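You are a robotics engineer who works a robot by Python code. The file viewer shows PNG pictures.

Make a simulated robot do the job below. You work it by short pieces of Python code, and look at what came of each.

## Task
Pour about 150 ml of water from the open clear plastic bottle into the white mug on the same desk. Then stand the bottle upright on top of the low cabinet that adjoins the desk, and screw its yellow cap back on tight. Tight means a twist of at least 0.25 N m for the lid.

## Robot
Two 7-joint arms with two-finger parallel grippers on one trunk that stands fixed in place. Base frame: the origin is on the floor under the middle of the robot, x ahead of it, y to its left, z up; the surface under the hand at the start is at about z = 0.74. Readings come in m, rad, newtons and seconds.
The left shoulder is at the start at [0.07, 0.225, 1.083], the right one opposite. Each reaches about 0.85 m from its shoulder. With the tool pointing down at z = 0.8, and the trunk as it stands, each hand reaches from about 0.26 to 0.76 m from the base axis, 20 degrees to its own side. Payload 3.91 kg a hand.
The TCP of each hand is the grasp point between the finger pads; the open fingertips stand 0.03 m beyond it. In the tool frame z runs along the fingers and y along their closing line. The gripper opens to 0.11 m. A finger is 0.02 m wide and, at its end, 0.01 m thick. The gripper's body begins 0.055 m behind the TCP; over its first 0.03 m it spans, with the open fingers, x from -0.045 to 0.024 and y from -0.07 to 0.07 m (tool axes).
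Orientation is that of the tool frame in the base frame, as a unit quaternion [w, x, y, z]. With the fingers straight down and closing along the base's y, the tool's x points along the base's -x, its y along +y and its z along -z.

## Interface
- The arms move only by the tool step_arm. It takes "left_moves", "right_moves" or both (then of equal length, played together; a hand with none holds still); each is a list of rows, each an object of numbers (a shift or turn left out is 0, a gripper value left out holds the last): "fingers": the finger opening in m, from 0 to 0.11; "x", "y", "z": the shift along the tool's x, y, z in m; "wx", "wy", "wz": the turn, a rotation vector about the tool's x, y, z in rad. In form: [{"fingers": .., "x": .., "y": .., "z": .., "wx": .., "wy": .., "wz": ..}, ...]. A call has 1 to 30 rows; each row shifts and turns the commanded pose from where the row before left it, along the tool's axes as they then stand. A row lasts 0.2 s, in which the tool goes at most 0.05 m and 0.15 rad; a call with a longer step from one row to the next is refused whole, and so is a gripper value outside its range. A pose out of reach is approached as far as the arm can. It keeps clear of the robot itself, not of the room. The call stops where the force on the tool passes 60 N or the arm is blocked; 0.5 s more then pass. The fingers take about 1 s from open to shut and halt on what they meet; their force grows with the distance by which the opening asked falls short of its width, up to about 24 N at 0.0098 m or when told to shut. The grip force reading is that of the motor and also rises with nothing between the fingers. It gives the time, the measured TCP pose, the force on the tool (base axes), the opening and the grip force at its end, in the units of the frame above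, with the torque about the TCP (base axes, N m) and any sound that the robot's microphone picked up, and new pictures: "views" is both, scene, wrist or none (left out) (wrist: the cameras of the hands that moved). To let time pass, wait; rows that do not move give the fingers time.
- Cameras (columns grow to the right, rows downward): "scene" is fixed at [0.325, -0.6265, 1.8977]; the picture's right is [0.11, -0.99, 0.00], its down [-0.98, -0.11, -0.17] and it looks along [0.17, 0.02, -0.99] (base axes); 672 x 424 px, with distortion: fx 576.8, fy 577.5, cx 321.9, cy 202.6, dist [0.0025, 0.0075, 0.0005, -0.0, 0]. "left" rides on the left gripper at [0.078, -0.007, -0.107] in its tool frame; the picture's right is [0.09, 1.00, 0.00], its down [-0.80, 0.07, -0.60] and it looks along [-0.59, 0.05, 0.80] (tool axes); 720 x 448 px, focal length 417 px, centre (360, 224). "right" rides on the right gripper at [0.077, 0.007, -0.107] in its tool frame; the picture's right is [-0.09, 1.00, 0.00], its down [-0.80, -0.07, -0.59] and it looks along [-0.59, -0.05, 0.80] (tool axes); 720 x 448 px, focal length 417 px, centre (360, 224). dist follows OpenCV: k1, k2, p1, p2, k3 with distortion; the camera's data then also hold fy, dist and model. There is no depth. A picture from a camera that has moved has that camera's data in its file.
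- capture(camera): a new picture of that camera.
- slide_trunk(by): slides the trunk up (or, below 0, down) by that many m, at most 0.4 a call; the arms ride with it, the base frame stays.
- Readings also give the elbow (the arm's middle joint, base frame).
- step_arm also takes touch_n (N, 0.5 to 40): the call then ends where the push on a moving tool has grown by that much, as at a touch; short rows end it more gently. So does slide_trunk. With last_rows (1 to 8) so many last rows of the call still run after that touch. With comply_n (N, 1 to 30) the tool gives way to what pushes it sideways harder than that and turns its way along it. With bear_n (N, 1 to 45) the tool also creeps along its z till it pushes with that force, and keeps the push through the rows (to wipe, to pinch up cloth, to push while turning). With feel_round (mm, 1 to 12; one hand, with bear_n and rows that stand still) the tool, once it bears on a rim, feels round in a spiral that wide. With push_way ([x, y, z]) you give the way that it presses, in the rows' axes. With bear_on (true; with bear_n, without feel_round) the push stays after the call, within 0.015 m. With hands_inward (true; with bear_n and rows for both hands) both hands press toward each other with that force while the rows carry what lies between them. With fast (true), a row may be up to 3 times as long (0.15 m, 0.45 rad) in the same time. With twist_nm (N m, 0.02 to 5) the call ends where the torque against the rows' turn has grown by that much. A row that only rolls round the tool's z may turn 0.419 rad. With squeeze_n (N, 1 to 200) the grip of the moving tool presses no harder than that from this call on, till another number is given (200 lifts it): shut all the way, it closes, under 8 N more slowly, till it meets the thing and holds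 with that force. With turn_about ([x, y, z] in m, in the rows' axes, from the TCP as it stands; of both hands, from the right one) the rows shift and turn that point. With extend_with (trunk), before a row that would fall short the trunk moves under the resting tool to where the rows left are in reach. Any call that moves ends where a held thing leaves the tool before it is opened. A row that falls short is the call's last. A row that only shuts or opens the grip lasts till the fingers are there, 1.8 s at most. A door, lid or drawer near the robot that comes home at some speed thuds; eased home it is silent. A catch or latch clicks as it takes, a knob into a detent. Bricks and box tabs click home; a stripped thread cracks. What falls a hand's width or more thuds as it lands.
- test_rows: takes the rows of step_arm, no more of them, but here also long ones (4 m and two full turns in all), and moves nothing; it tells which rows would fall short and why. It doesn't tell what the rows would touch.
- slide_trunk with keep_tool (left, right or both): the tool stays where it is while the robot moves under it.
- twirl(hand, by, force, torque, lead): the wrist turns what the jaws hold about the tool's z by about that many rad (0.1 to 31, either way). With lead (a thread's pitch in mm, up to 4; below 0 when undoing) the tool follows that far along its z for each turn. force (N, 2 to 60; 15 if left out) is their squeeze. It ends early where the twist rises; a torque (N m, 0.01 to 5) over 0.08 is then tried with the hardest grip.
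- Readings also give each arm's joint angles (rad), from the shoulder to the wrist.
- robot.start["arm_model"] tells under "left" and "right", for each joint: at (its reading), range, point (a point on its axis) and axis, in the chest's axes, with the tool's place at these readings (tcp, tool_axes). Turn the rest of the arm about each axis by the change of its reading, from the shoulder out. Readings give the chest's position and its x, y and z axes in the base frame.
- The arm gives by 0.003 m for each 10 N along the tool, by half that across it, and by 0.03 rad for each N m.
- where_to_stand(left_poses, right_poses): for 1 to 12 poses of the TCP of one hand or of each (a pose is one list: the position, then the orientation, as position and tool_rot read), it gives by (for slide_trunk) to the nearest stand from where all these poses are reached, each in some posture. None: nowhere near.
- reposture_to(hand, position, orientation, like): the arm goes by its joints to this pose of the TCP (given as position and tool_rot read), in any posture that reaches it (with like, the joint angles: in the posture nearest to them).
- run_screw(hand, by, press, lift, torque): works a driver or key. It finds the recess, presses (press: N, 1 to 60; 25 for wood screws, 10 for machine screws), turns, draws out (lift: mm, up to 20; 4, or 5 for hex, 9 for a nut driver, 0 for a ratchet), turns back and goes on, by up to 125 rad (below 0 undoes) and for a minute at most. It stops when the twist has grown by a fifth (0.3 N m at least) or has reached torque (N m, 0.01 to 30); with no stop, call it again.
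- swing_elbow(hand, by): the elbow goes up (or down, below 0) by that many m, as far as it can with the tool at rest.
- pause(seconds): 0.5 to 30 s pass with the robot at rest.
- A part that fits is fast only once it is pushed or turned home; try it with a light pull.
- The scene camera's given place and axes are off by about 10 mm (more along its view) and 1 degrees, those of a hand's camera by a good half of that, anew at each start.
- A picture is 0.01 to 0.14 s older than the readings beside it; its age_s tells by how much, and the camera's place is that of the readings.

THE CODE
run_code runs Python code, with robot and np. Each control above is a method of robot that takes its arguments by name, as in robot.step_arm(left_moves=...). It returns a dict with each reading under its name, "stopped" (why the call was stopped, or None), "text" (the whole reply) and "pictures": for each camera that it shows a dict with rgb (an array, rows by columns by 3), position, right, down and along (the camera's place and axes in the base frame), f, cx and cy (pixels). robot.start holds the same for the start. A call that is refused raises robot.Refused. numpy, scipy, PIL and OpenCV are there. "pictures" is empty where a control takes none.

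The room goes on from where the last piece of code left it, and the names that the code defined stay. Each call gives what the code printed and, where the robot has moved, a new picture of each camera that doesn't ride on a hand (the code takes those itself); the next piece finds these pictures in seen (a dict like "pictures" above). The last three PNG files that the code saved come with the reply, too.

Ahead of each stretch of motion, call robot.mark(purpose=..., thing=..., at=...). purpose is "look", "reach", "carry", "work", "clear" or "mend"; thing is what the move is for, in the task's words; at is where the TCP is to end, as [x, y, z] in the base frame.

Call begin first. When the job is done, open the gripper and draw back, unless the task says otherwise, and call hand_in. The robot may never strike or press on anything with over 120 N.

Request:
begin()

```text
The code runs in /workdir/runs/start0.
time: 0.0
left_position: [0.4407, -0.0602, 1.1939]
left_tool_rot: [-0.001, 0.0, 1.0, 0.001]
left_force: [0.4, -0.8, 0.2]
left_moment: [0.02, -0.03, -0.02]
left_finger_gap: 0.1101
left_grip_force: 0.1
left_joint angles: [2.915, -0.194, -2.449, 1.269, -0.367, 1.573, -2.793]
left_elbow: [0.1508, 0.1536, 1.362]
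right_position: [0.352, -0.5031, 1.0853]
right_tool_rot: [-0.001, 0.0, 1.0, 0.0]
right_force: [0.4, -0.2, 0.7]
right_moment: [-0.03, -0.02, -0.02]
right_finger_gap: 0.1102
right_grip_force: 0.0
right_joint angles: [0.099, 2.517, -0.166, 1.651, -1.463, 0.934, 1.569]
right_elbow: [0.0657, -0.4018, 1.3227]
trunk travel left (down, up): [-0.578, 0.362]
chest position: [0.0026, -0.003, 1.0815]
chest axes: [[1.0, 0.0, -0.0028], [0.0, 1.0, 0.0023], [0.0028, -0.0023, 1.0]]
at 0 s; pictures: scene
```

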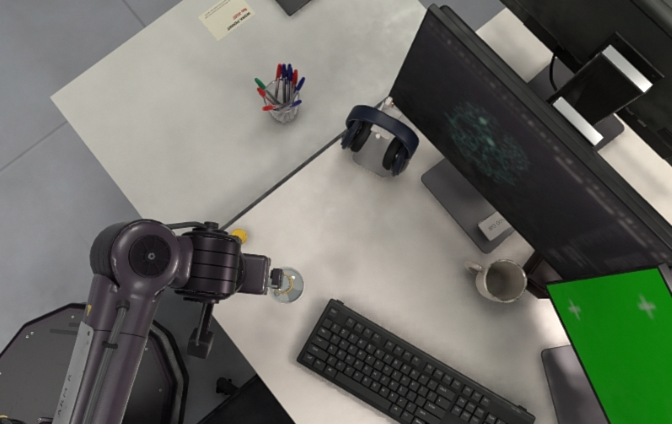

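```python
from PIL import Image
import json
print({k:v for k,v in robot.start.items() if k not in('pictures','text')})
P={}
for c in ['scene','left','right']:
    r=robot.capture(camera=c)
    p=r['pictures'][c];P[c]=p
    print(c,{k:v for k,v in p.items() if k!='rgb'})
    Image.fromarray(p['rgb']).resize((p['rgb'].shape[1]*2,p['rgb'].shape[0]*2),Image.LANCZOS).save(c+'.png')
```

```text
{'stopped': None, 'time': 0.0, 'left_position': [0.4407, -0.0602, 1.1939], 'left_tool_rot': [-0.001, 0.0, 1.0, 0.001], 'left_force': [0.4, -0.8, 0.2], 'left_moment': [0.02, -0.03, -0.02], 'left_finger_gap': 0.1101, 'left_grip_force': 0.1, 'left_joint angles': [2.915, -0.194, -2.449, 1.269, -0.367, 1.573, -2.793], 'left_elbow': [0.1508, 0.1536, 1.362], 'right_position': [0.352, -0.5031, 1.0853], 'right_tool_rot': [-0.001, 0.0, 1.0, 0.0], 'right_force': [0.4, -0.2, 0.7], 'right_moment': [-0.03, -0.02, -0.02], 'right_finger_gap': 0.1102, 'right_grip_force': 0.0, 'right_joint angles': [0.099, 2.517, -0.166, 1.651, -1.463, 0.934, 1.569], 'right_elbow': [0.0657, -0.4018, 1.3227], 'trunk travel left (down, up)': [-0.578, 0.362], 'chest position': [0.0026, -0.003, 1.0815], 'chest axes': [[1.0, 0.0, -0.0028], [0.0, 1.0, 0.0023], [0.0028, -0.0023, 1.0]], 'arm_model': {'left': {'at': [2.91487, -0.19426, -2.448, 1.26938, -0.36722, 1.57254, -2.79288], 'range': [[-1.15192, 2.96706], [-0.40143, 2.56563], [-2.56563, 2.56563], [0.03491, 2.51327], [-1.46608, 1.46608], [-2.00713, 2.00713], [-3.00197, 3.00197]], 'point': [[0.067, 0.1574, 0.0], [0.067, 0.2274, -0.0001], [0.0866, 0.2103, 0.086], [0.1468, 0.1576, 0.2812], [0.3617, -0.0293, 0.3033], [0.4321, -0.055, 0.3039], [0.4324, -0.0552, 0.2489]], 'axis': [[0.0, -1.0, 0.0023], [-0.975, 0.0005, 0.2221], [-0.2179, 0.1909, -0.9571], [0.6564, 0.7545, 0.001],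 [0.0063, -0.0041, -1.0], [0.3418, 0.9398, -0.0017], [-0.0046, 0.0035, 1.0]], 'slides': [False, False, False, False, False, False, False], 'tcp': [0.433, -0.0557, 0.1139], 'tool_axes': [[-1.0, 0.0, -0.0046], [0.0001, 1.0, -0.0035], [0.0046, -0.0035, -1.0]]}, 'right': {'at': [0.10018, 2.51624, -0.16668, 1.65108, -1.46311, 0.93305, 1.5694], 'range': [[-1.15192, 2.96706], [-0.40143, 2.56563], [-2.56563, 2.56563], [0.03491, 2.51327], [-1.46608, 1.46608], [-2.00713, 2.00713], [-3.00197, 3.00197]], 'point': [[0.067, -0.1526, 0.0007], [0.067, -0.2226, 0.0009], [0.0595, -0.2751, 0.0736], [0.0618, -0.4003, 0.2433], [0.3451, -0.437, 0.2424], [0.3452, -0.4974, 0.198], [0.3455, -0.4976, 0.143]], 'axis': [[0.0, -1.0, 0.0023], [-0.9947, -0.0002, -0.1028], [-0.0833, -0.5835, 0.8078], [0.1057, 0.8009, 0.5894], [-0.0036, -0.5924, 0.8056], [1.0, -0.0006, 0.004], [0.004, -0.0036, -1.0]], 'slides': [False, False, False, False, False, False, False], 'tcp': [0.346, -0.4981, 0.008], 'tool_axes': [[-1.0, -0.0008, -0.004], [-0.0008, 1.0, -0.0037], [0.004, -0.0036, -1.0]]}}}
scene {'position': array([ 0.325 , -0.6265,  1.8977]), 'right': array([ 0.1084, -0.9941,  0.    ]), 'down': array([-0.9795, -0.1068, -0.1708]), 'along': array([ 0.1698,  0.0185, -0.9853]), 'f': 576.8, 'cx': 321.9, 'cy': 202.6, 'fy': 577.5, 'dist': array([ 0.0025,  0.0075,  0.0005, -0.    ,  0.    ]), 'model': 'radial', 'age_s': 0.111}
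left {'position': array([ 0.3618, -0.0669,  1.3   ]), 'right': array([-8.85e-02,  9.96e-01,  3.00e-04]), 'down': array([0.8023, 0.0712, 0.5928]), 'along': array([ 0.5904,  0.0527, -0.8054]), 'f': 416.6, 'cx': 360.0, 'cy': 224.0, 'age_s': 0.131}
right {'position': array([ 0.2747, -0.4971,  1.1922]), 'right': array([8.710e-02, 9.962e-01, 9.000e-04]), 'down': array([ 0.8014, -0.0706,  0.5939]), 'along': array([ 0.5918, -0.051 , -0.8045]), 'f': 416.6, 'cx': 360.0, 'cy': 224.0, 'age_s': 0.14}
at 0 s; pictures: scene.png, left.png, right.png
```

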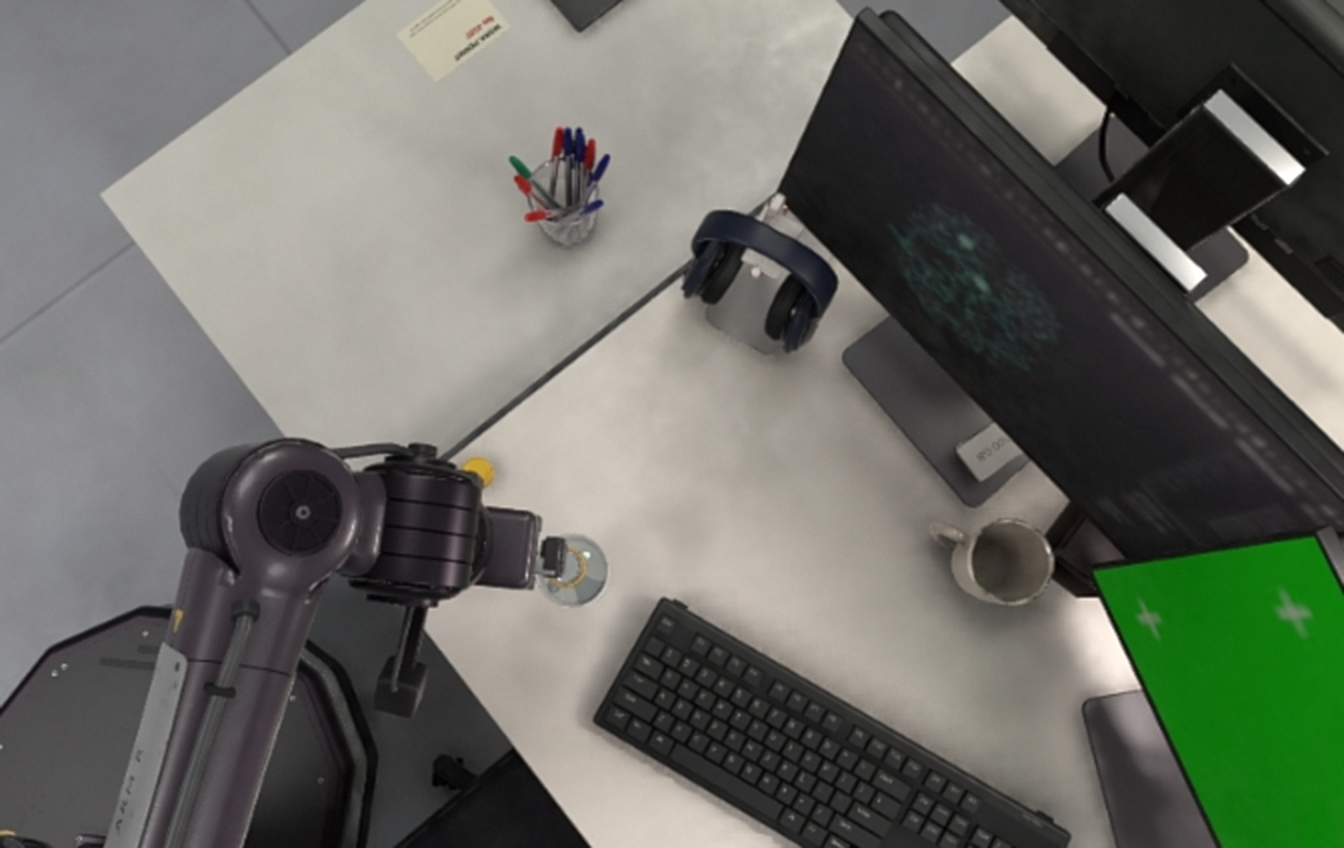

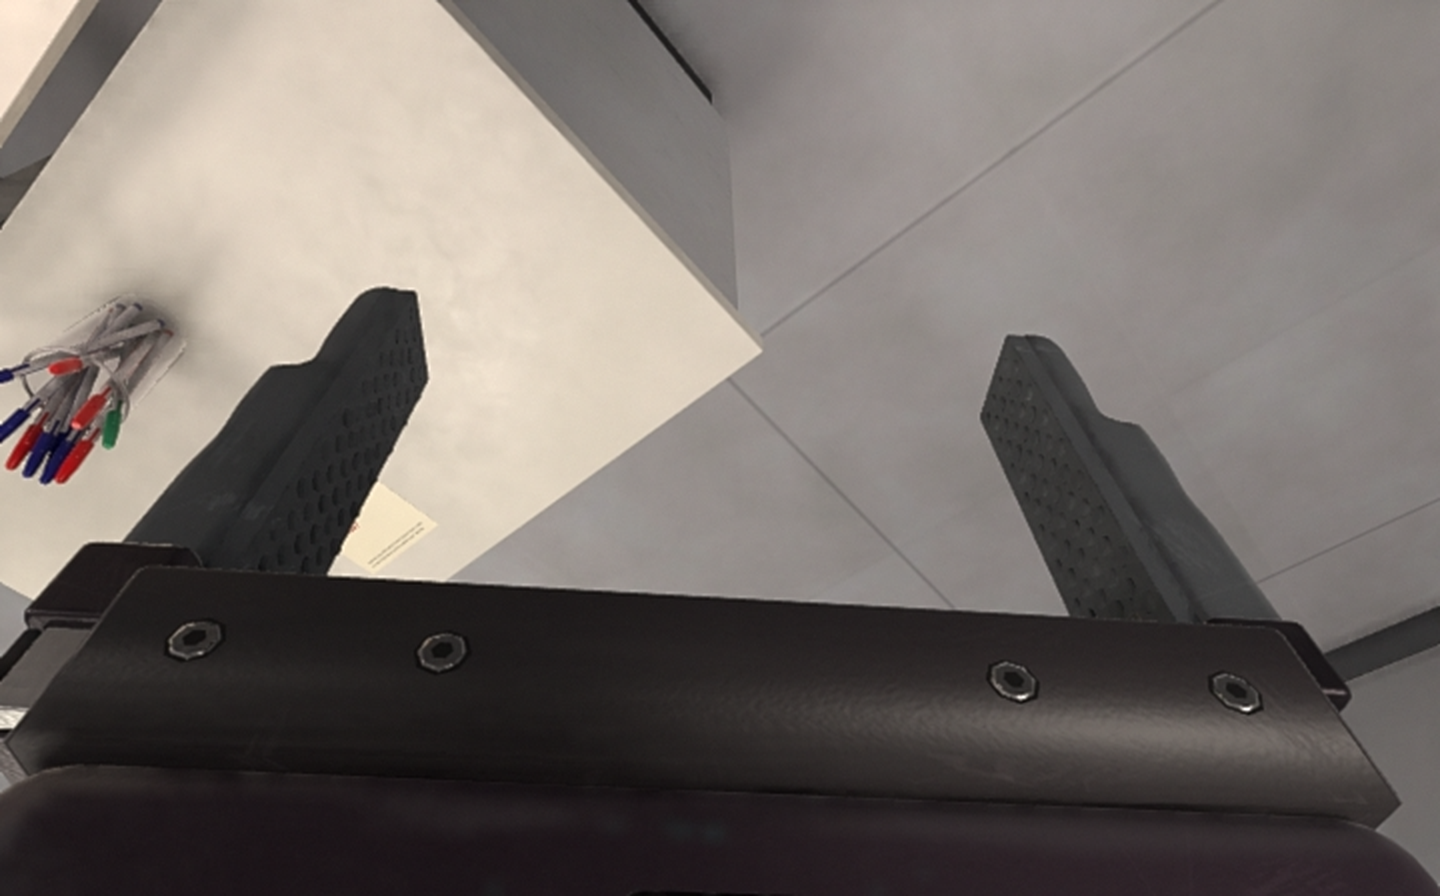

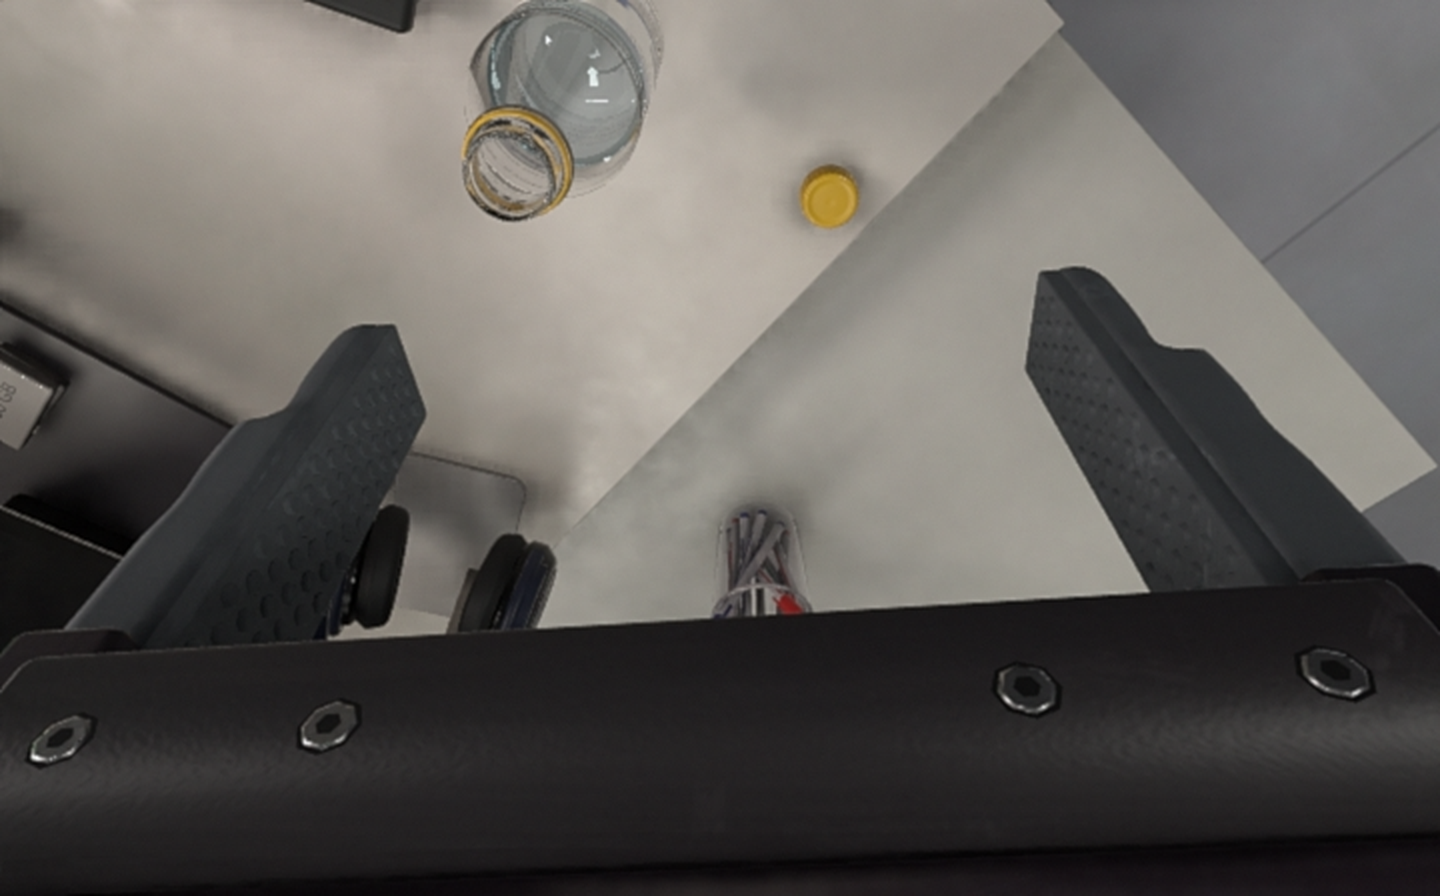

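```python
import cv2
from scipy.spatial.transform import Rotation as Rot, Slerp
np.set_printoptions(precision=4,suppress=True,linewidth=150)
def ray(p,u,v):
    x=(u-p['cx'])/p['f'];y=(v-p['cy'])/p.get('fy',p['f'])
    if 'dist' in p:
        K=np.array([[p['f'],0,p['cx']],[0,p['fy'],p['cy']],[0,0,1]])
        x,y=cv2.undistortPoints(np.array([[[u,v]]],float),K,np.array(p['dist']))[0,0]
    d=p['along']+x*p['right']+y*p['down']
    return np.array(p['position']),d/np.linalg.norm(d)
def onz(p,u,v,z):
    o,d=ray(p,u,v);return o+d*(z-o[2])/d[2]
def proj(p,X):
    X=np.atleast_2d(X)-p['position']
    z=X@p['along'];x=X@p['right']/z;y=X@p['down']/z
    if 'dist' in p:
        k1,k2,p1,p2,k3=p['dist'];r2=x*x+y*y;s=1+k1*r2+k2*r2*r2
        x,y=x*s+2*p1*x*y+p2*(r2+2*x*x),y*s+p1*(r2+2*y*y)+2*p2*x*y
    return np.c_[p['cx']+p['f']*x,p['cy']+p.get('fy',p['f'])*y]
def tri(*obs):
    A=np.zeros((3,3));b=np.zeros(3);rs=[ray(*o) for o in obs]
    for o,d in rs:
        M=np.eye(3)-np.outer(d,d);A+=M;b+=M@o
    X=np.linalg.solve(A,b)
    return X,[round(float(np.linalg.norm(np.cross(X-o,d))),4) for o,d in rs]
def crop(p,x0,y0,x1,y1,s,name):
    im=p['rgb'] if isinstance(p,dict) else p
    Image.fromarray(im[y0:y1,x0:x1]).resize(((x1-x0)*s,(y1-y0)*s),Image.BICUBIC).save(name)
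def avg(c,n=6):
    ps=[robot.capture(camera=c)['pictures'][c] for i in range(n)]
    p=dict(ps[-1]);p['rgb']=np.mean([q['rgb'] for q in ps],0).round().astype(np.uint8);return p
S,L,R=P['scene'],P['left'],P['right']
print('cap',tri((S,239.5,235.5),(R,414.5,99)))
print('cab corner',tri((S,50.5,97),(R,718,233),(L,381,175)))
print('mouth',tri((S,281.5,284),(R,254,87)))
print('kbd corner',tri((S,332,298),(R,204,16)))
print('desk corner',onz(R,532,11,.74))
print('mug',onz(S,505,281,.83))
crop(S,220,210,340,320,8,'a.png');crop(S,440,220,580,330,8,'b.png');crop(R,200,0,450,130,5,'c.png')
```

```text
cap (array([ 0.4383, -0.4502,  0.7504]), [0.0017, 0.0017])
cab corner (array([ 0.6958, -0.0007,  0.7068]), [0.0044, 0.0023, 0.0022])
mouth (array([ 0.3459, -0.5601,  0.9643]), [0.0018, 0.0018])
kbd corner (array([ 0.3357, -0.645 ,  0.7728]), [0.0004, 0.0004])
desk corner [ 0.3637 -0.3353  0.74  ]
mug [ 0.4005 -0.9562  0.83  ]
at 0 s; pictures: a.png, b.png, c.png
```

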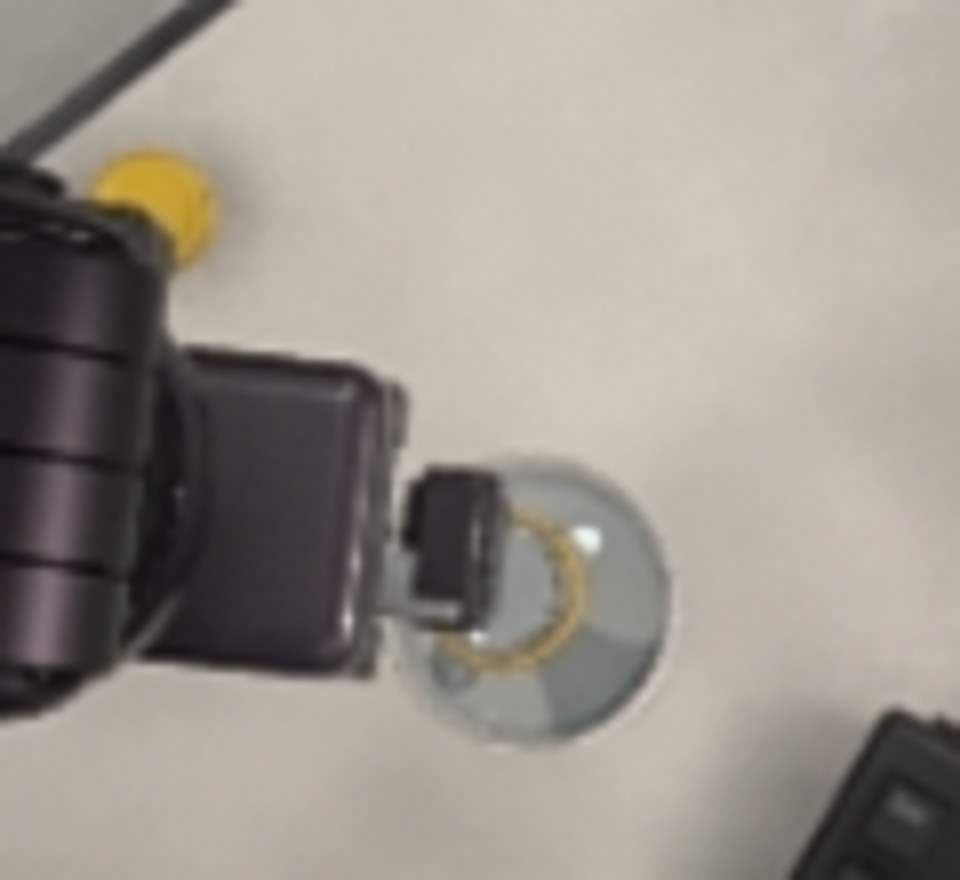

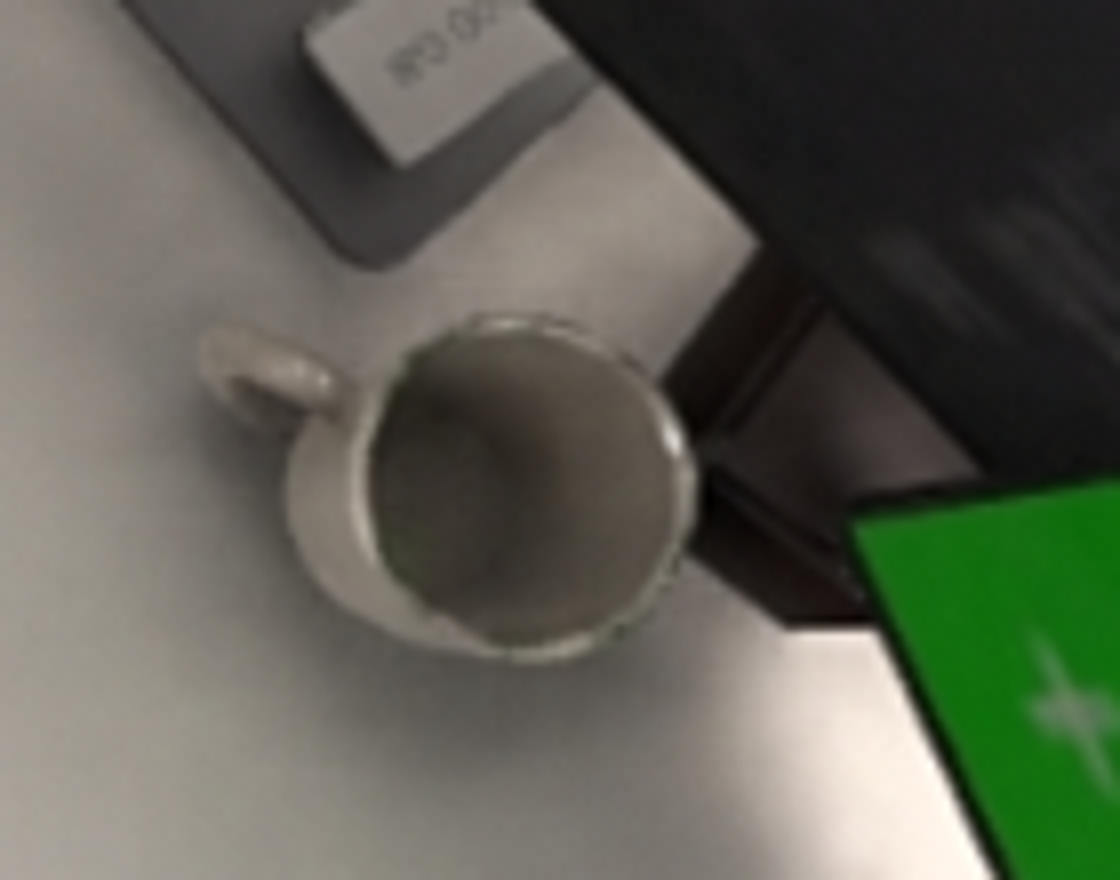

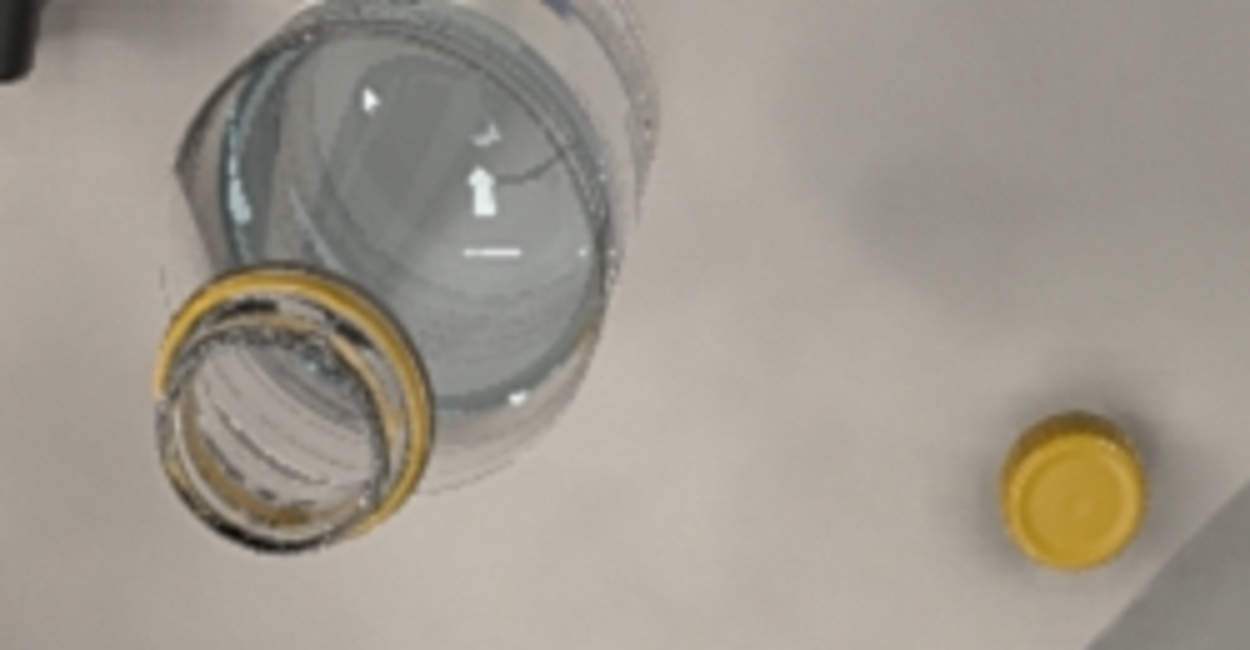

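```python
for n,(u,v,z) in dict(m1a=(390,95,.87),m1b=(565,280,.87),m1top=(430,5,1.2),g1=(547,285,.87),g2=(610,424,.87),gtop=(657,267,1.21),head=(380,120,.98),headbase=(375,165,.745),pen=(284,110,.70),kb1=(297,360,.765),kb2=(332,298,.77),kb3=(535,415,.77),deskfront=(295,424,.74),deskfront2=(213,315,.74),seat=(256,375,.47),castor=(225,385,.03),box=(527,280,.76)).items(): print(n,onz(S,u,v,z))
for z in [.84,.86,.88,.9,.92]: print(z,onz(R,283,43,z),np.linalg.norm(onz(R,245,40,z)-onz(R,321,46,z)))
AM=robot.start['arm_model']
def Rq(q): return Rot.from_quat([q[1],q[2],q[3],q[0]]).as_matrix()
def qR(M):
    q=Rot.from_matrix(M).as_quat();return [float(q[3]),float(q[0]),float(q[1]),float(q[2])]
def fk(h,q,chest=(0.0026,-0.003,1.0815)):
    m=AM[h];Rm=np.eye(3);t=np.array(chest,float);pts=[];axs=[]
    for i in range(7):
        p=np.array(m['point'][i]);a=np.array(m['axis'][i]);a=a/np.linalg.norm(a)
        pts.append(Rm@p+t);axs.append(Rm@a)
        Ri=Rot.from_rotvec(a*(q[i]-m['at'][i])).as_matrix()
        t=t+Rm@(p-Ri@p);Rm=Rm@Ri
    return Rm@np.array(m['tcp'])+t,Rm@np.array(m['tool_axes']).T,np.array(pts),np.array(axs)
print(fk('right',robot.start['right_joint angles']))
def side(head,roll=0,pitch=0):
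    # tool z at heading (deg), x up; roll about tool z; pitch down
    h=np.radians(head);z=np.array([np.cos(h),np.sin(h),0]);x=np.array([0,0,1.]);y=np.cross(z,x)
    return np.c_[x,y,z]@Rot.from_rotvec([0,-np.radians(pitch),0]).as_matrix()@Rot.from_rotvec([0,0,np.radians(roll)]).as_matrix()
def torows(p0,R0,poses):
    rows=[]
    for p,M in poses:
        d=R0.T@(np.array(p)-p0);w=Rot.from_matrix(R0.T@M).as_rotvec()
        rows.append(dict(x=float(d[0]),y=float(d[1]),z=float(d[2]),wx=float(w[0]),wy=float(w[1]),wz=float(w[2])))
        p0,R0=np.array(p),M
    return rows
st=robot.start
def pose(h,r=None):
    r=r or st
    return np.array(r[h+'_position']),Rq(r[h+'_tool_rot'])
B=np.array([.346,-.560,.85])
for head in [-90,-70,-50,-30]:
    M=side(head);p0,R0=pose('right')
    r=robot.test_rows(right_moves=torows(p0,R0,[(B-.12*M[:,2]+[0,0,.1],M),(B-.08*M[:,2],M),(B,M),([.3,-.8,.93],side(-80)),([.3,-.95,.89],side(-90,-45)),([.27,-.956,.87],side(-90,-95))]))
    print(head,r['text'])
print(r.keys())
```

```text
m1a [ 0.7186 -0.7116  0.87  ]
m1b [ 0.411  -1.0489  0.87  ]
m1top [ 0.7204 -0.7253  1.2   ]
g1 [ 0.3988 -1.0177  0.87  ]
g2 [ 0.1777 -1.1328  0.87  ]
gtop [ 0.4098 -1.0167  1.21  ]
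head [ 0.6314 -0.6899  0.98  ]
headbase [ 0.6132 -0.7047  0.745 ]
pen [ 0.7248 -0.5003  0.7   ]
kb1 [ 0.2134 -0.591   0.765 ]
kb2 [ 0.3361 -0.6449  0.77  ]
kb3 [ 0.1638 -1.0434  0.77  ]
deskfront [ 0.0932 -0.6001  0.74  ]
deskfront2 [ 0.2782 -0.4158  0.74  ]
seat [ 0.1393 -0.4885  0.47  ]
castor [ 0.042  -0.3539  0.03  ]
box [ 0.4121 -1.0204  0.76  ]
0.84 [ 0.3501 -0.5649  0.84  ] 0.0601284195558275
0.86 [ 0.3458 -0.561   0.86  ] 0.056713972108023473
0.88 [ 0.3415 -0.5572  0.88  ] 0.05329952466021955
0.9 [ 0.3373 -0.5533  0.9   ] 0.04988507721241562
0.92 [ 0.333  -0.5495  0.92  ] 0.046470629764611596
(array([ 0.3488, -0.5008,  1.0895]), array([[-1.    , -0.0017,  0.0033],
       [-0.0017,  1.    , -0.0035],
       [-0.0033, -0.0036, -1.    ]]), array([[ 0.0696, -0.1556,  1.0822],
       [ 0.0696, -0.2256,  1.0824],
       [ 0.0622, -0.278 ,  1.1551],
       [ 0.0647, -0.4031,  1.3249],
       [ 0.348 , -0.4397,  1.3239],
       [ 0.3481, -0.5001,  1.2795],
       [ 0.3484, -0.5003,  1.2245]]), array([[ 0.    , -1.    ,  0.0023],
       [-0.9948, -0.0002, -0.1016],
       [-0.0824, -0.5829,  0.8084],
       [ 0.1058,  0.8014,  0.5887],
       [-0.0028, -0.5918,  0.8061],
       [ 1.    , -0.0001,  0.0033],
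       [ 0.0033, -0.0035, -1.    ]]))
-90 right hand would fall short: row 1, 2, 3, 4 (row 1: joint 2, 5 at its end (1 is at the shoulder); short by 0.137 m and 1.937 rad; another posture of the arm reaches the last pose; with extend_with the robot looks for a place from which the rows are in reach)
-70 right hand would fall short: row 1, 2, 3, 4 (row 1: joint 2, 5 at its end (1 is at the shoulder); short by 0.131 m and 1.99 rad; another posture of the arm reaches the last pose; with extend_with the robot looks for a place from which the rows are in reach)
-50 right hand would fall short: row 1, 2, 3, 4 (row 1: joint 2, 5 at its end (1 is at the shoulder); short by 0.113 m and 1.798 rad; another posture of the arm reaches the last pose; with extend_with the robot looks for a place from which the rows are in reach)
-30 right hand would fall short: row 1, 2, 3, 4 (row 1: joint 2, 4 at its end (1 is at the shoulder); short by 0.09 m and 1.414 rad; another posture of the arm reaches the last pose; with extend_with the robot looks for a place from which the rows are in reach)
dict_keys(['stopped', 'text', 'right hand would fall short', 'pictures'])
at 0 s; pictures: scene
```

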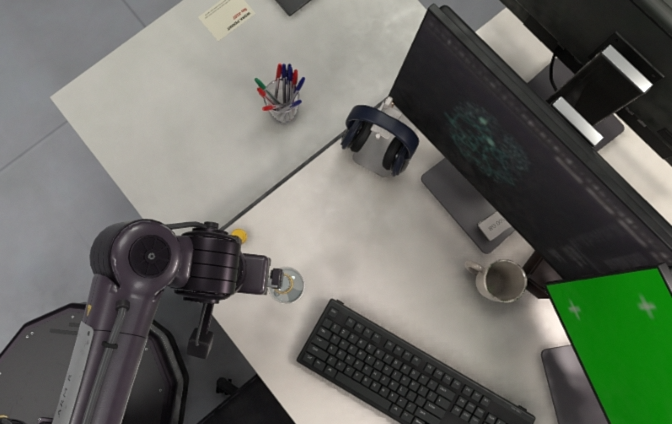

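```python
from scipy.optimize import least_squares
def rodr(a,t):
    K=np.array([[0,-a[2],a[1]],[a[2],0,-a[0]],[-a[1],a[0],0]]);return np.eye(3)+np.sin(t)*K+(1-np.cos(t))*K@K
MD={h:dict(p=np.array(AM[h]['point']),a=np.array(AM[h]['axis'])/np.linalg.norm(AM[h]['axis'],axis=1)[:,None],at=np.array(AM[h]['at']),lo=np.array(AM[h]['range'])[:,0],hi=np.array(AM[h]['range'])[:,1],tcp=np.array(AM[h]['tcp']),T=np.array(AM[h]['tool_axes']).T) for h in AM}
def fk(h,q,cz=1.0815):
    m=MD[h];Rm=np.eye(3);t=np.array([.0026,-.003,cz]);pts=[];axs=[]
    for i in range(7):
        p=m['p'][i];a=m['a'][i];pts.append(Rm@p+t);axs.append(Rm@a)
        Ri=rodr(a,q[i]-m['at'][i]);t=t+Rm@(p-Ri@p);Rm=Rm@Ri
    return Rm@m['tcp']+t,Rm@m['T'],np.array(pts),np.array(axs)
def ik(h,p,M,q0,cz=1.0815,n=60,mg=0.02):
    m=MD[h];q=np.array(q0,float)
    for it in range(n):
        t,Rm,pts,axs=fk(h,q,cz)
        e=np.r_[p-t,.3*Rot.from_matrix(M@Rm.T).as_rotvec()]
        if np.linalg.norm(e)<3e-4: return q,True
        J=np.r_[np.cross(axs,t-pts).T,.3*axs.T]
        for k in range(3):
            dq=J.T@np.linalg.solve(J@J.T+1e-4*np.eye(6),e)
            bad=((q<=m['lo']+mg)&(dq<0))|((q>=m['hi']-mg)&(dq>0))
            if not bad.any():break
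            J[:,bad]=0
        dq*=min(1,.5/(np.abs(dq).max()+1e-9))
        q=np.clip(q+dq,m['lo']+mg,m['hi']-mg)
    return q,False
rng=np.random.default_rng(0)
def sols(h,p,M,cz=1.0815,n=30):
    m=MD[h];out=[]
    for i in range(n):
        q,ok=ik(h,np.array(p),M,rng.uniform(m['lo'],m['hi']),cz)
        if ok and all(np.abs(q-o).max()>.35 for o in out): out.append(q)
    return sorted(out,key=lambda q:fk(h,q,cz)[2][3][2])
def show(h,p,M,cz=1.0815):
    for q in sols(h,p,M,cz): print('   ',q.round(2),'elbow',fk(h,q,cz)[2][3].round(2),'margin',np.minimum(q-MD[h]['lo'],MD[h]['hi']-q).min().round(2))
for cz in [1.0815,1.2]:
  for head in [-80,-50,-20]:
    print(cz,'grasp',head);show('right',B,side(head),cz)
  for roll in [0,-50,-95]:
    print(cz,'pour',roll);show('right',[.28,-.94,.89],side(-90,roll),cz)
print(side(-90,-90))
```

```text
1.0815 grasp -80
    [-0.23  0.17  0.14  2.    1.34 -0.25  2.98] elbow [ 0.02 -0.28  0.79] margin 0.02
    [ 1.48  1.6  -2.17  2.09 -0.33 -1.95 -0.59] elbow [ 0.08 -0.53  1.07] margin 0.05
    [ 1.05  1.59 -1.75  2.09 -0.31 -1.95 -0.6 ] elbow [ 0.08 -0.53  1.07] margin 0.06
    [ 0.2   1.6  -0.92  2.09 -0.26 -1.95 -0.62] elbow [ 0.08 -0.53  1.08] margin 0.06
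    [-0.81  1.89 -0.2   2.09  0.45 -1.96 -0.96] elbow [ 0.15 -0.51  1.13] margin 0.05
1.0815 grasp -50
    [-0.88  0.65  0.23  2.16  1.03 -0.41 -2.6 ] elbow [-0.1  -0.41  0.92] margin 0.27
    [ 1.3  -0.21  2.51  2.11 -1.45 -0.62  2.47] elbow [ 0.35 -0.18  0.99] margin 0.02
    [ 1.73  0.31  2.37  2.11  1.45 -1.89 -0.67] elbow [ 0.35 -0.33  1.11] margin 0.02
    [-0.74  2.1  -0.34  2.17 -0.86 -1.76  0.46] elbow [ 0.18 -0.49  1.18] margin 0.25
    [ 2.03  0.52  2.48  2.18  0.79 -1.75 -0.4 ] elbow [ 0.3  -0.38  1.18] margin 0.08
    [-1.01  2.55 -0.61  2.2   0.5  -1.72 -0.25] elbow [ 0.28 -0.4   1.2 ] margin 0.02
    [ 2.16  0.62  2.55  2.2   0.39 -1.72 -0.19] elbow [ 0.28 -0.41  1.2 ] margin 0.02
1.0815 grasp -20
    [-0.11 -0.16  1.39  2.03 -1.04 -0.08 -2.86] elbow [ 0.04 -0.2   0.78] margin 0.14
    [-0.72  0.12  0.91  2.09 -0.31  0.12 -2.53] elbow [-0.12 -0.28  0.85] margin 0.43
    [-1.05  0.43  0.7   2.09  0.19  0.14 -2.29] elbow [-0.15 -0.36  0.94] margin 0.1
    [ 1.77  2.36 -2.55  2.06  0.68  0.05 -2.06] elbow [-0.13 -0.44  1.03] margin 0.02
    [ 1.45  0.1   2.16  2.07  0.59 -1.99  0.48] elbow [ 0.36 -0.27  1.04] margin 0.02
    [ 1.3   1.99 -2.45  2.02  1.15 -0.13 -1.87] elbow [-0.04 -0.5   1.1 ] margin 0.11
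    [ 1.7   0.28  2.39  2.09 -0.1  -1.95  0.81] elbow [ 0.35 -0.32  1.11] margin 0.05
    [ 0.54  1.81 -1.93  1.97  1.44 -0.3  -1.77] elbow [ 0.04 -0.52  1.12] margin 0.03
    [ 1.83  0.46  2.53  2.07 -0.57 -1.98  1.03] elbow [ 0.33 -0.37  1.13] margin 0.02
1.0815 pour 0
    [ 0.42  0.6   1.1   0.98  0.39 -0.07  2.98] elbow [ 0.17 -0.41  0.87] margin 0.03
    [ 0.16  0.74  0.79  0.95  0.57 -0.25 -2.86] elbow [ 0.12 -0.44  0.88] margin 0.14
    [ 0.98  0.53  1.75  1.01 -0.15  0.02  2.07] elbow [ 0.27 -0.39  0.94] margin 0.82
    [-0.54  1.25  0.26  0.97  0.46 -0.83 -1.66] elbow [ 0.04 -0.51  1.  ] margin 0.61
    [ 1.41  0.69  2.25  0.96 -0.51 -0.18  1.36] elbow [ 0.29 -0.43  1.03] margin 0.31
    [-0.97  1.42  0.41  1.    0.23 -0.93 -1.2 ] elbow [ 0.05 -0.52  1.05] margin 0.18
    [ 1.92  1.67 -2.55  1.01  0.14 -0.95 -1.06] elbow [ 0.06 -0.53  1.06] margin 0.02
    [ 1.62  0.83  2.5   0.93 -0.62 -0.36  0.98] elbow [ 0.26 -0.46  1.08] margin 0.06
    [ 2.88  1.47  2.55  1.01 -0.15 -0.95 -0.59] elbow [ 0.09 -0.53  1.1 ] margin 0.02
    [-0.41  1.69 -0.49  1.01 -0.19 -0.94 -0.52] elbow [ 0.1  -0.52  1.1 ] margin 0.74
    [-0.91  1.87 -0.26  0.97 -0.44 -0.84 -0.05] elbow [ 0.15 -0.51  1.12] margin 0.24
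1.0815 pour -50
    [ 0.15  0.75  0.77  0.95  0.57 -0.26  2.57] elbow [ 0.11 -0.44  0.88] margin 0.43
    [-0.09  0.92  0.51  0.93  0.63 -0.48  2.98] elbow [ 0.07 -0.47  0.91] margin 0.02
    [ 1.03  0.54  1.81  1.01 -0.2   0.01  1.11] elbow [ 0.28 -0.4   0.95] margin 0.76
    [-0.5   1.22  0.27  0.96  0.49 -0.81 -2.6 ] elbow [ 0.04 -0.51  0.99] margin 0.41
    [ 1.85  1.67 -2.49  1.01  0.13 -0.95 -1.91] elbow [ 0.06 -0.53  1.06] margin 0.07
    [ 1.33  1.63 -2.04  1.01  0.05 -0.96 -1.78] elbow [ 0.07 -0.53  1.07] margin 0.53
    [ 1.64  0.84  2.52  0.93 -0.62 -0.38  0.08] elbow [ 0.26 -0.46  1.08] margin 0.04
    [ 0.84  1.63 -1.58  1.01 -0.   -0.96 -1.7 ] elbow [ 0.07 -0.53  1.08] margin 0.94
    [-0.24  1.67 -0.61  1.01 -0.14 -0.95 -1.47] elbow [ 0.09 -0.53  1.1 ] margin 0.89
    [ 2.88  1.47  2.55  1.01 -0.15 -0.95 -1.46] elbow [ 0.09 -0.53  1.1 ] margin 0.02
    [-1.13  2.01 -0.31  0.95 -0.57 -0.72 -0.58] elbow [ 0.19 -0.5   1.12] margin 0.02
1.0815 pour -95
    [ 0.22  0.7   0.86  0.96  0.53 -0.2   1.65] elbow [ 0.13 -0.43  0.87] margin 0.92
    [0.75 0.52 1.48 1.01 0.08 0.04 0.78] elbow [ 0.24 -0.39  0.9 ] margin 0.92
    [-0.16  0.98  0.45  0.93  0.63 -0.55  2.32] elbow [ 0.06 -0.48  0.92] margin 0.68
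    [ 1.07  0.55  1.85  1.   -0.23  0.    0.27] elbow [ 0.28 -0.4   0.96] margin 0.72
    [ 1.28  0.62  2.1   0.98 -0.42 -0.09 -0.09] elbow [ 0.29 -0.41  1.01] margin 0.47
    [ 1.28  1.63 -1.99  1.01  0.04 -0.96 -2.55] elbow [ 0.07 -0.53  1.08] margin 0.45
    [-0.22  1.67 -0.63  1.01 -0.14 -0.95 -2.27] elbow [ 0.09 -0.53  1.1 ] margin 0.74
    [ 2.88  1.47  2.55  1.01 -0.15 -0.95 -2.25] elbow [ 0.09 -0.53  1.1 ] margin 0.02
    [-0.61  1.74 -0.36  1.   -0.27 -0.92 -2.04] elbow [ 0.11 -0.52  1.11] margin 0.54
    [-1.13  2.01 -0.31  0.95 -0.57 -0.72 -1.36] elbow [ 0.19 -0.5   1.12] margin 0.02
1.2 grasp -80
    [-0.22  0.08  0.16  1.63  1.24 -0.06 -2.97] elbow [ 0.02 -0.25  0.91] margin 0.03
    [ 1.21 -0.34  2.51  1.68 -0.99  0.11  2.01] elbow [ 0.33 -0.14  1.08] margin 0.05
    [ 0.27  1.24 -1.03  1.71 -0.79 -1.99 -0.08] elbow [ 0.11 -0.5   1.09] margin 0.02
    [ 1.12  1.27 -2.17  1.77  0.05 -1.92 -0.58] elbow [ 0.16 -0.51  1.15] margin 0.08
    [ 1.33  1.18 -2.52  1.75  0.43 -1.94 -0.81] elbow [ 0.19 -0.5   1.16] margin 0.04
1.2 grasp -50
    [-0.46 -0.15  0.6   1.86  0.27  0.12 -2.96] elbow [-0.05 -0.19  0.93] margin 0.04
    [-0.65  0.34  0.17  1.81  0.85 -0.05 -2.61] elbow [-0.08 -0.33  0.96] margin 0.39
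    [ 0.94 -0.27  2.41  1.74 -1.3  -0.35  2.37] elbow [ 0.3  -0.16  1.02] margin 0.13
    [-0.63  0.82 -0.26  1.74  1.31 -0.36 -2.35] elbow [-0.04 -0.44  1.02] margin 0.16
1.2 grasp -20
    [ 0.26 -0.17  1.79  1.59 -1.4  -0.19  2.91] elbow [ 0.14 -0.19  0.91] margin 0.07
    [-0.39 -0.08  1.04  1.72 -0.66  0.27 -2.98] elbow [-0.03 -0.22  0.92] margin 0.03
    [-0.84  0.39  0.47  1.76  0.26  0.36 -2.43] elbow [-0.12 -0.35  1.  ] margin 0.31
    [ 1.24  0.27  2.41  1.72  0.72 -1.98  0.13] elbow [ 0.34 -0.32  1.1 ] margin 0.02
    [-0.96  1.08 -0.15  1.65  1.14  0.03 -1.92] elbow [-0.04 -0.49  1.1 ] margin 0.2
    [-0.54  1.35 -0.85  1.58  1.44 -0.23 -1.77] elbow [ 0.04 -0.52  1.13] margin 0.02
1.2 pour 0
    [ 0.4   0.79  0.63  0.35  0.61  0.14 -2.66] elbow [ 0.16 -0.45  1.02] margin 0.32
    [ 0.32  0.93 -0.22  0.27  0.67 -0.35 -1.88] elbow [ 0.15 -0.46  1.03] margin 0.24
    [ 0.79  0.8   2.55  0.35 -0.62  0.13  1.45] elbow [ 0.2  -0.45  1.05] margin 0.02
    [ 0.56  0.87  0.15  0.05  0.69  0.05 -2.28] elbow [ 0.19 -0.46  1.05] margin 0.02
    [ 0.2   1.09 -0.67  0.45  0.49 -0.7  -1.38] elbow [ 0.12 -0.49  1.06] margin 0.41
    [ 0.28  1.2  -1.01  0.53  0.29 -0.83 -1.02] elbow [ 0.11 -0.5   1.08] margin 0.5
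    [ 0.52  1.26 -1.46  0.57  0.05 -0.88 -0.67] elbow [ 0.13 -0.5   1.11] margin 0.53
    [ 0.77  1.24 -1.87  0.56 -0.15 -0.87 -0.37] elbow [ 0.15 -0.5   1.12] margin 0.52
1.2 pour -50
    [0.51 0.65 1.34 0.55 0.2  0.35 1.96] elbow [ 0.19 -0.42  1.01] margin 0.52
    [0.4  0.76 0.79 0.4  0.55 0.2  2.59] elbow [ 0.16 -0.44  1.02] margin 0.37
    [ 0.65  0.64  1.73  0.56 -0.13  0.36  1.48] elbow [ 0.2  -0.42  1.02] margin 0.53
    [ 0.25  0.98 -0.38  0.34  0.63 -0.49 -2.58] elbow [ 0.13 -0.47  1.04] margin 0.3
    [ 0.78  0.74  2.3   0.43 -0.52  0.22  0.82] elbow [ 0.21 -0.44  1.04] margin 0.27
    [ 0.21  1.13 -0.78  0.48  0.42 -0.75 -2.13] elbow [ 0.11 -0.49  1.07] margin 0.44
    [ 0.6   1.26 -1.59  0.57 -0.01 -0.88 -1.45] elbow [ 0.13 -0.5   1.11] margin 0.53
    [ 0.96  1.15 -2.31  0.49 -0.39 -0.77 -0.86] elbow [ 0.17 -0.49  1.11] margin 0.26
1.2 pour -95
    [0.45 0.69 1.13 0.51 0.36 0.31 1.43] elbow [ 0.17 -0.43  1.01] margin 0.47
    [ 0.66  0.65  1.78  0.55 -0.17  0.35  0.64] elbow [ 0.21 -0.42  1.02] margin 0.52
    [ 0.41  0.85  0.23  0.23  0.69 -0.03  2.32] elbow [ 0.17 -0.46  1.03] margin 0.2
    [ 0.79  0.78  2.48  0.36 -0.6   0.15 -0.15] elbow [ 0.2  -0.45  1.05] margin 0.08
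    [ 0.22  1.15 -0.84  0.5   0.39 -0.78 -2.85] elbow [ 0.11 -0.49  1.07] margin 0.15
    [ 0.93  1.19 -2.19  0.52 -0.32 -0.81 -1.76] elbow [ 0.16 -0.5   1.12] margin 0.37
[[ 1. -0.  0.]
 [ 0. -0. -1.]
 [ 0.  1.  0.]]
at 0 s; pictures: none, as the robot has not moved
```

```python
S=avg('scene',12);R=avg('right',8);L=avg('left',8)
g=(255*(S['rgb']/255.)**0.45).astype(np.uint8)
crop(g,0,280,340,424,4,'a.png')
g=(255*(S['rgb']/255.)**0.6).astype(np.uint8)
crop(g,380,130,672,424,4,'b.png')
crop(R,200,0,350,130,8,'c.png')
r=robot.capture(camera='scene');print(r.keys(),r['text'])
for s in [1,1,3,3]:
    r=robot.pause(seconds=s);print(r['right_force'],r['right_moment'],r['time'])
print(r['text'])
```

```text
dict_keys(['stopped', 'text', 'taken', 'pictures']) taken
[0.2, -0.6, -0.1] [0.0, -0.01, 0.01] 1.0
[0.0, -0.3, 0.0] [0.02, 0.0, -0.01] 2.0
[-0.5, 0.5, 0.2] [0.04, -0.02, -0.03] 5.0
[-0.4, -0.6, 0.5] [0.03, 0.03, 0.02] 8.0
time: 8.0
left_position: [0.4409, -0.0601, 1.1937]
left_tool_rot: [-0.001, 0.0, 1.0, 0.001]
left_force: [-0.7, -0.2, 0.2]
left_mean force: [0.03, -0.1, -0.02]
left_moment: [-0.02, 0.02, 0.02]
left_finger_gap: 0.1101
left_grip_force: 0.1
left_joint angles: [2.913, -0.195, -2.449, 1.267, -0.367, 1.574, -2.793]
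left_elbow: [0.1525, 0.1549, 1.3654]
right_position: [0.3521, -0.5034, 1.0853]
right_tool_rot: [-0.002, 0.0, 1.0, 0.0]
right_force: [-0.4, -0.6, 0.5]
right_mean force: [0.01, 0.02, -0.02]
right_moment: [0.03, 0.03, 0.02]
right_finger_gap: 0.1102
right_grip_force: 0.0
right_joint angles: [0.098, 2.517, -0.168, 1.648, -1.464, 0.935, 1.567]
right_elbow: [0.0657, -0.4018, 1.3227]
trunk travel left (down, up): [-0.578, 0.362]
chest position: [0.0026, -0.003, 1.0815]
chest axes: [[1.0, 0.0, -0.0028], [0.0, 1.0, 0.0023], [0.0028, -0.0023, 1.0]]
at 8 s; pictures: scene, a.png, b.png, c.png
```

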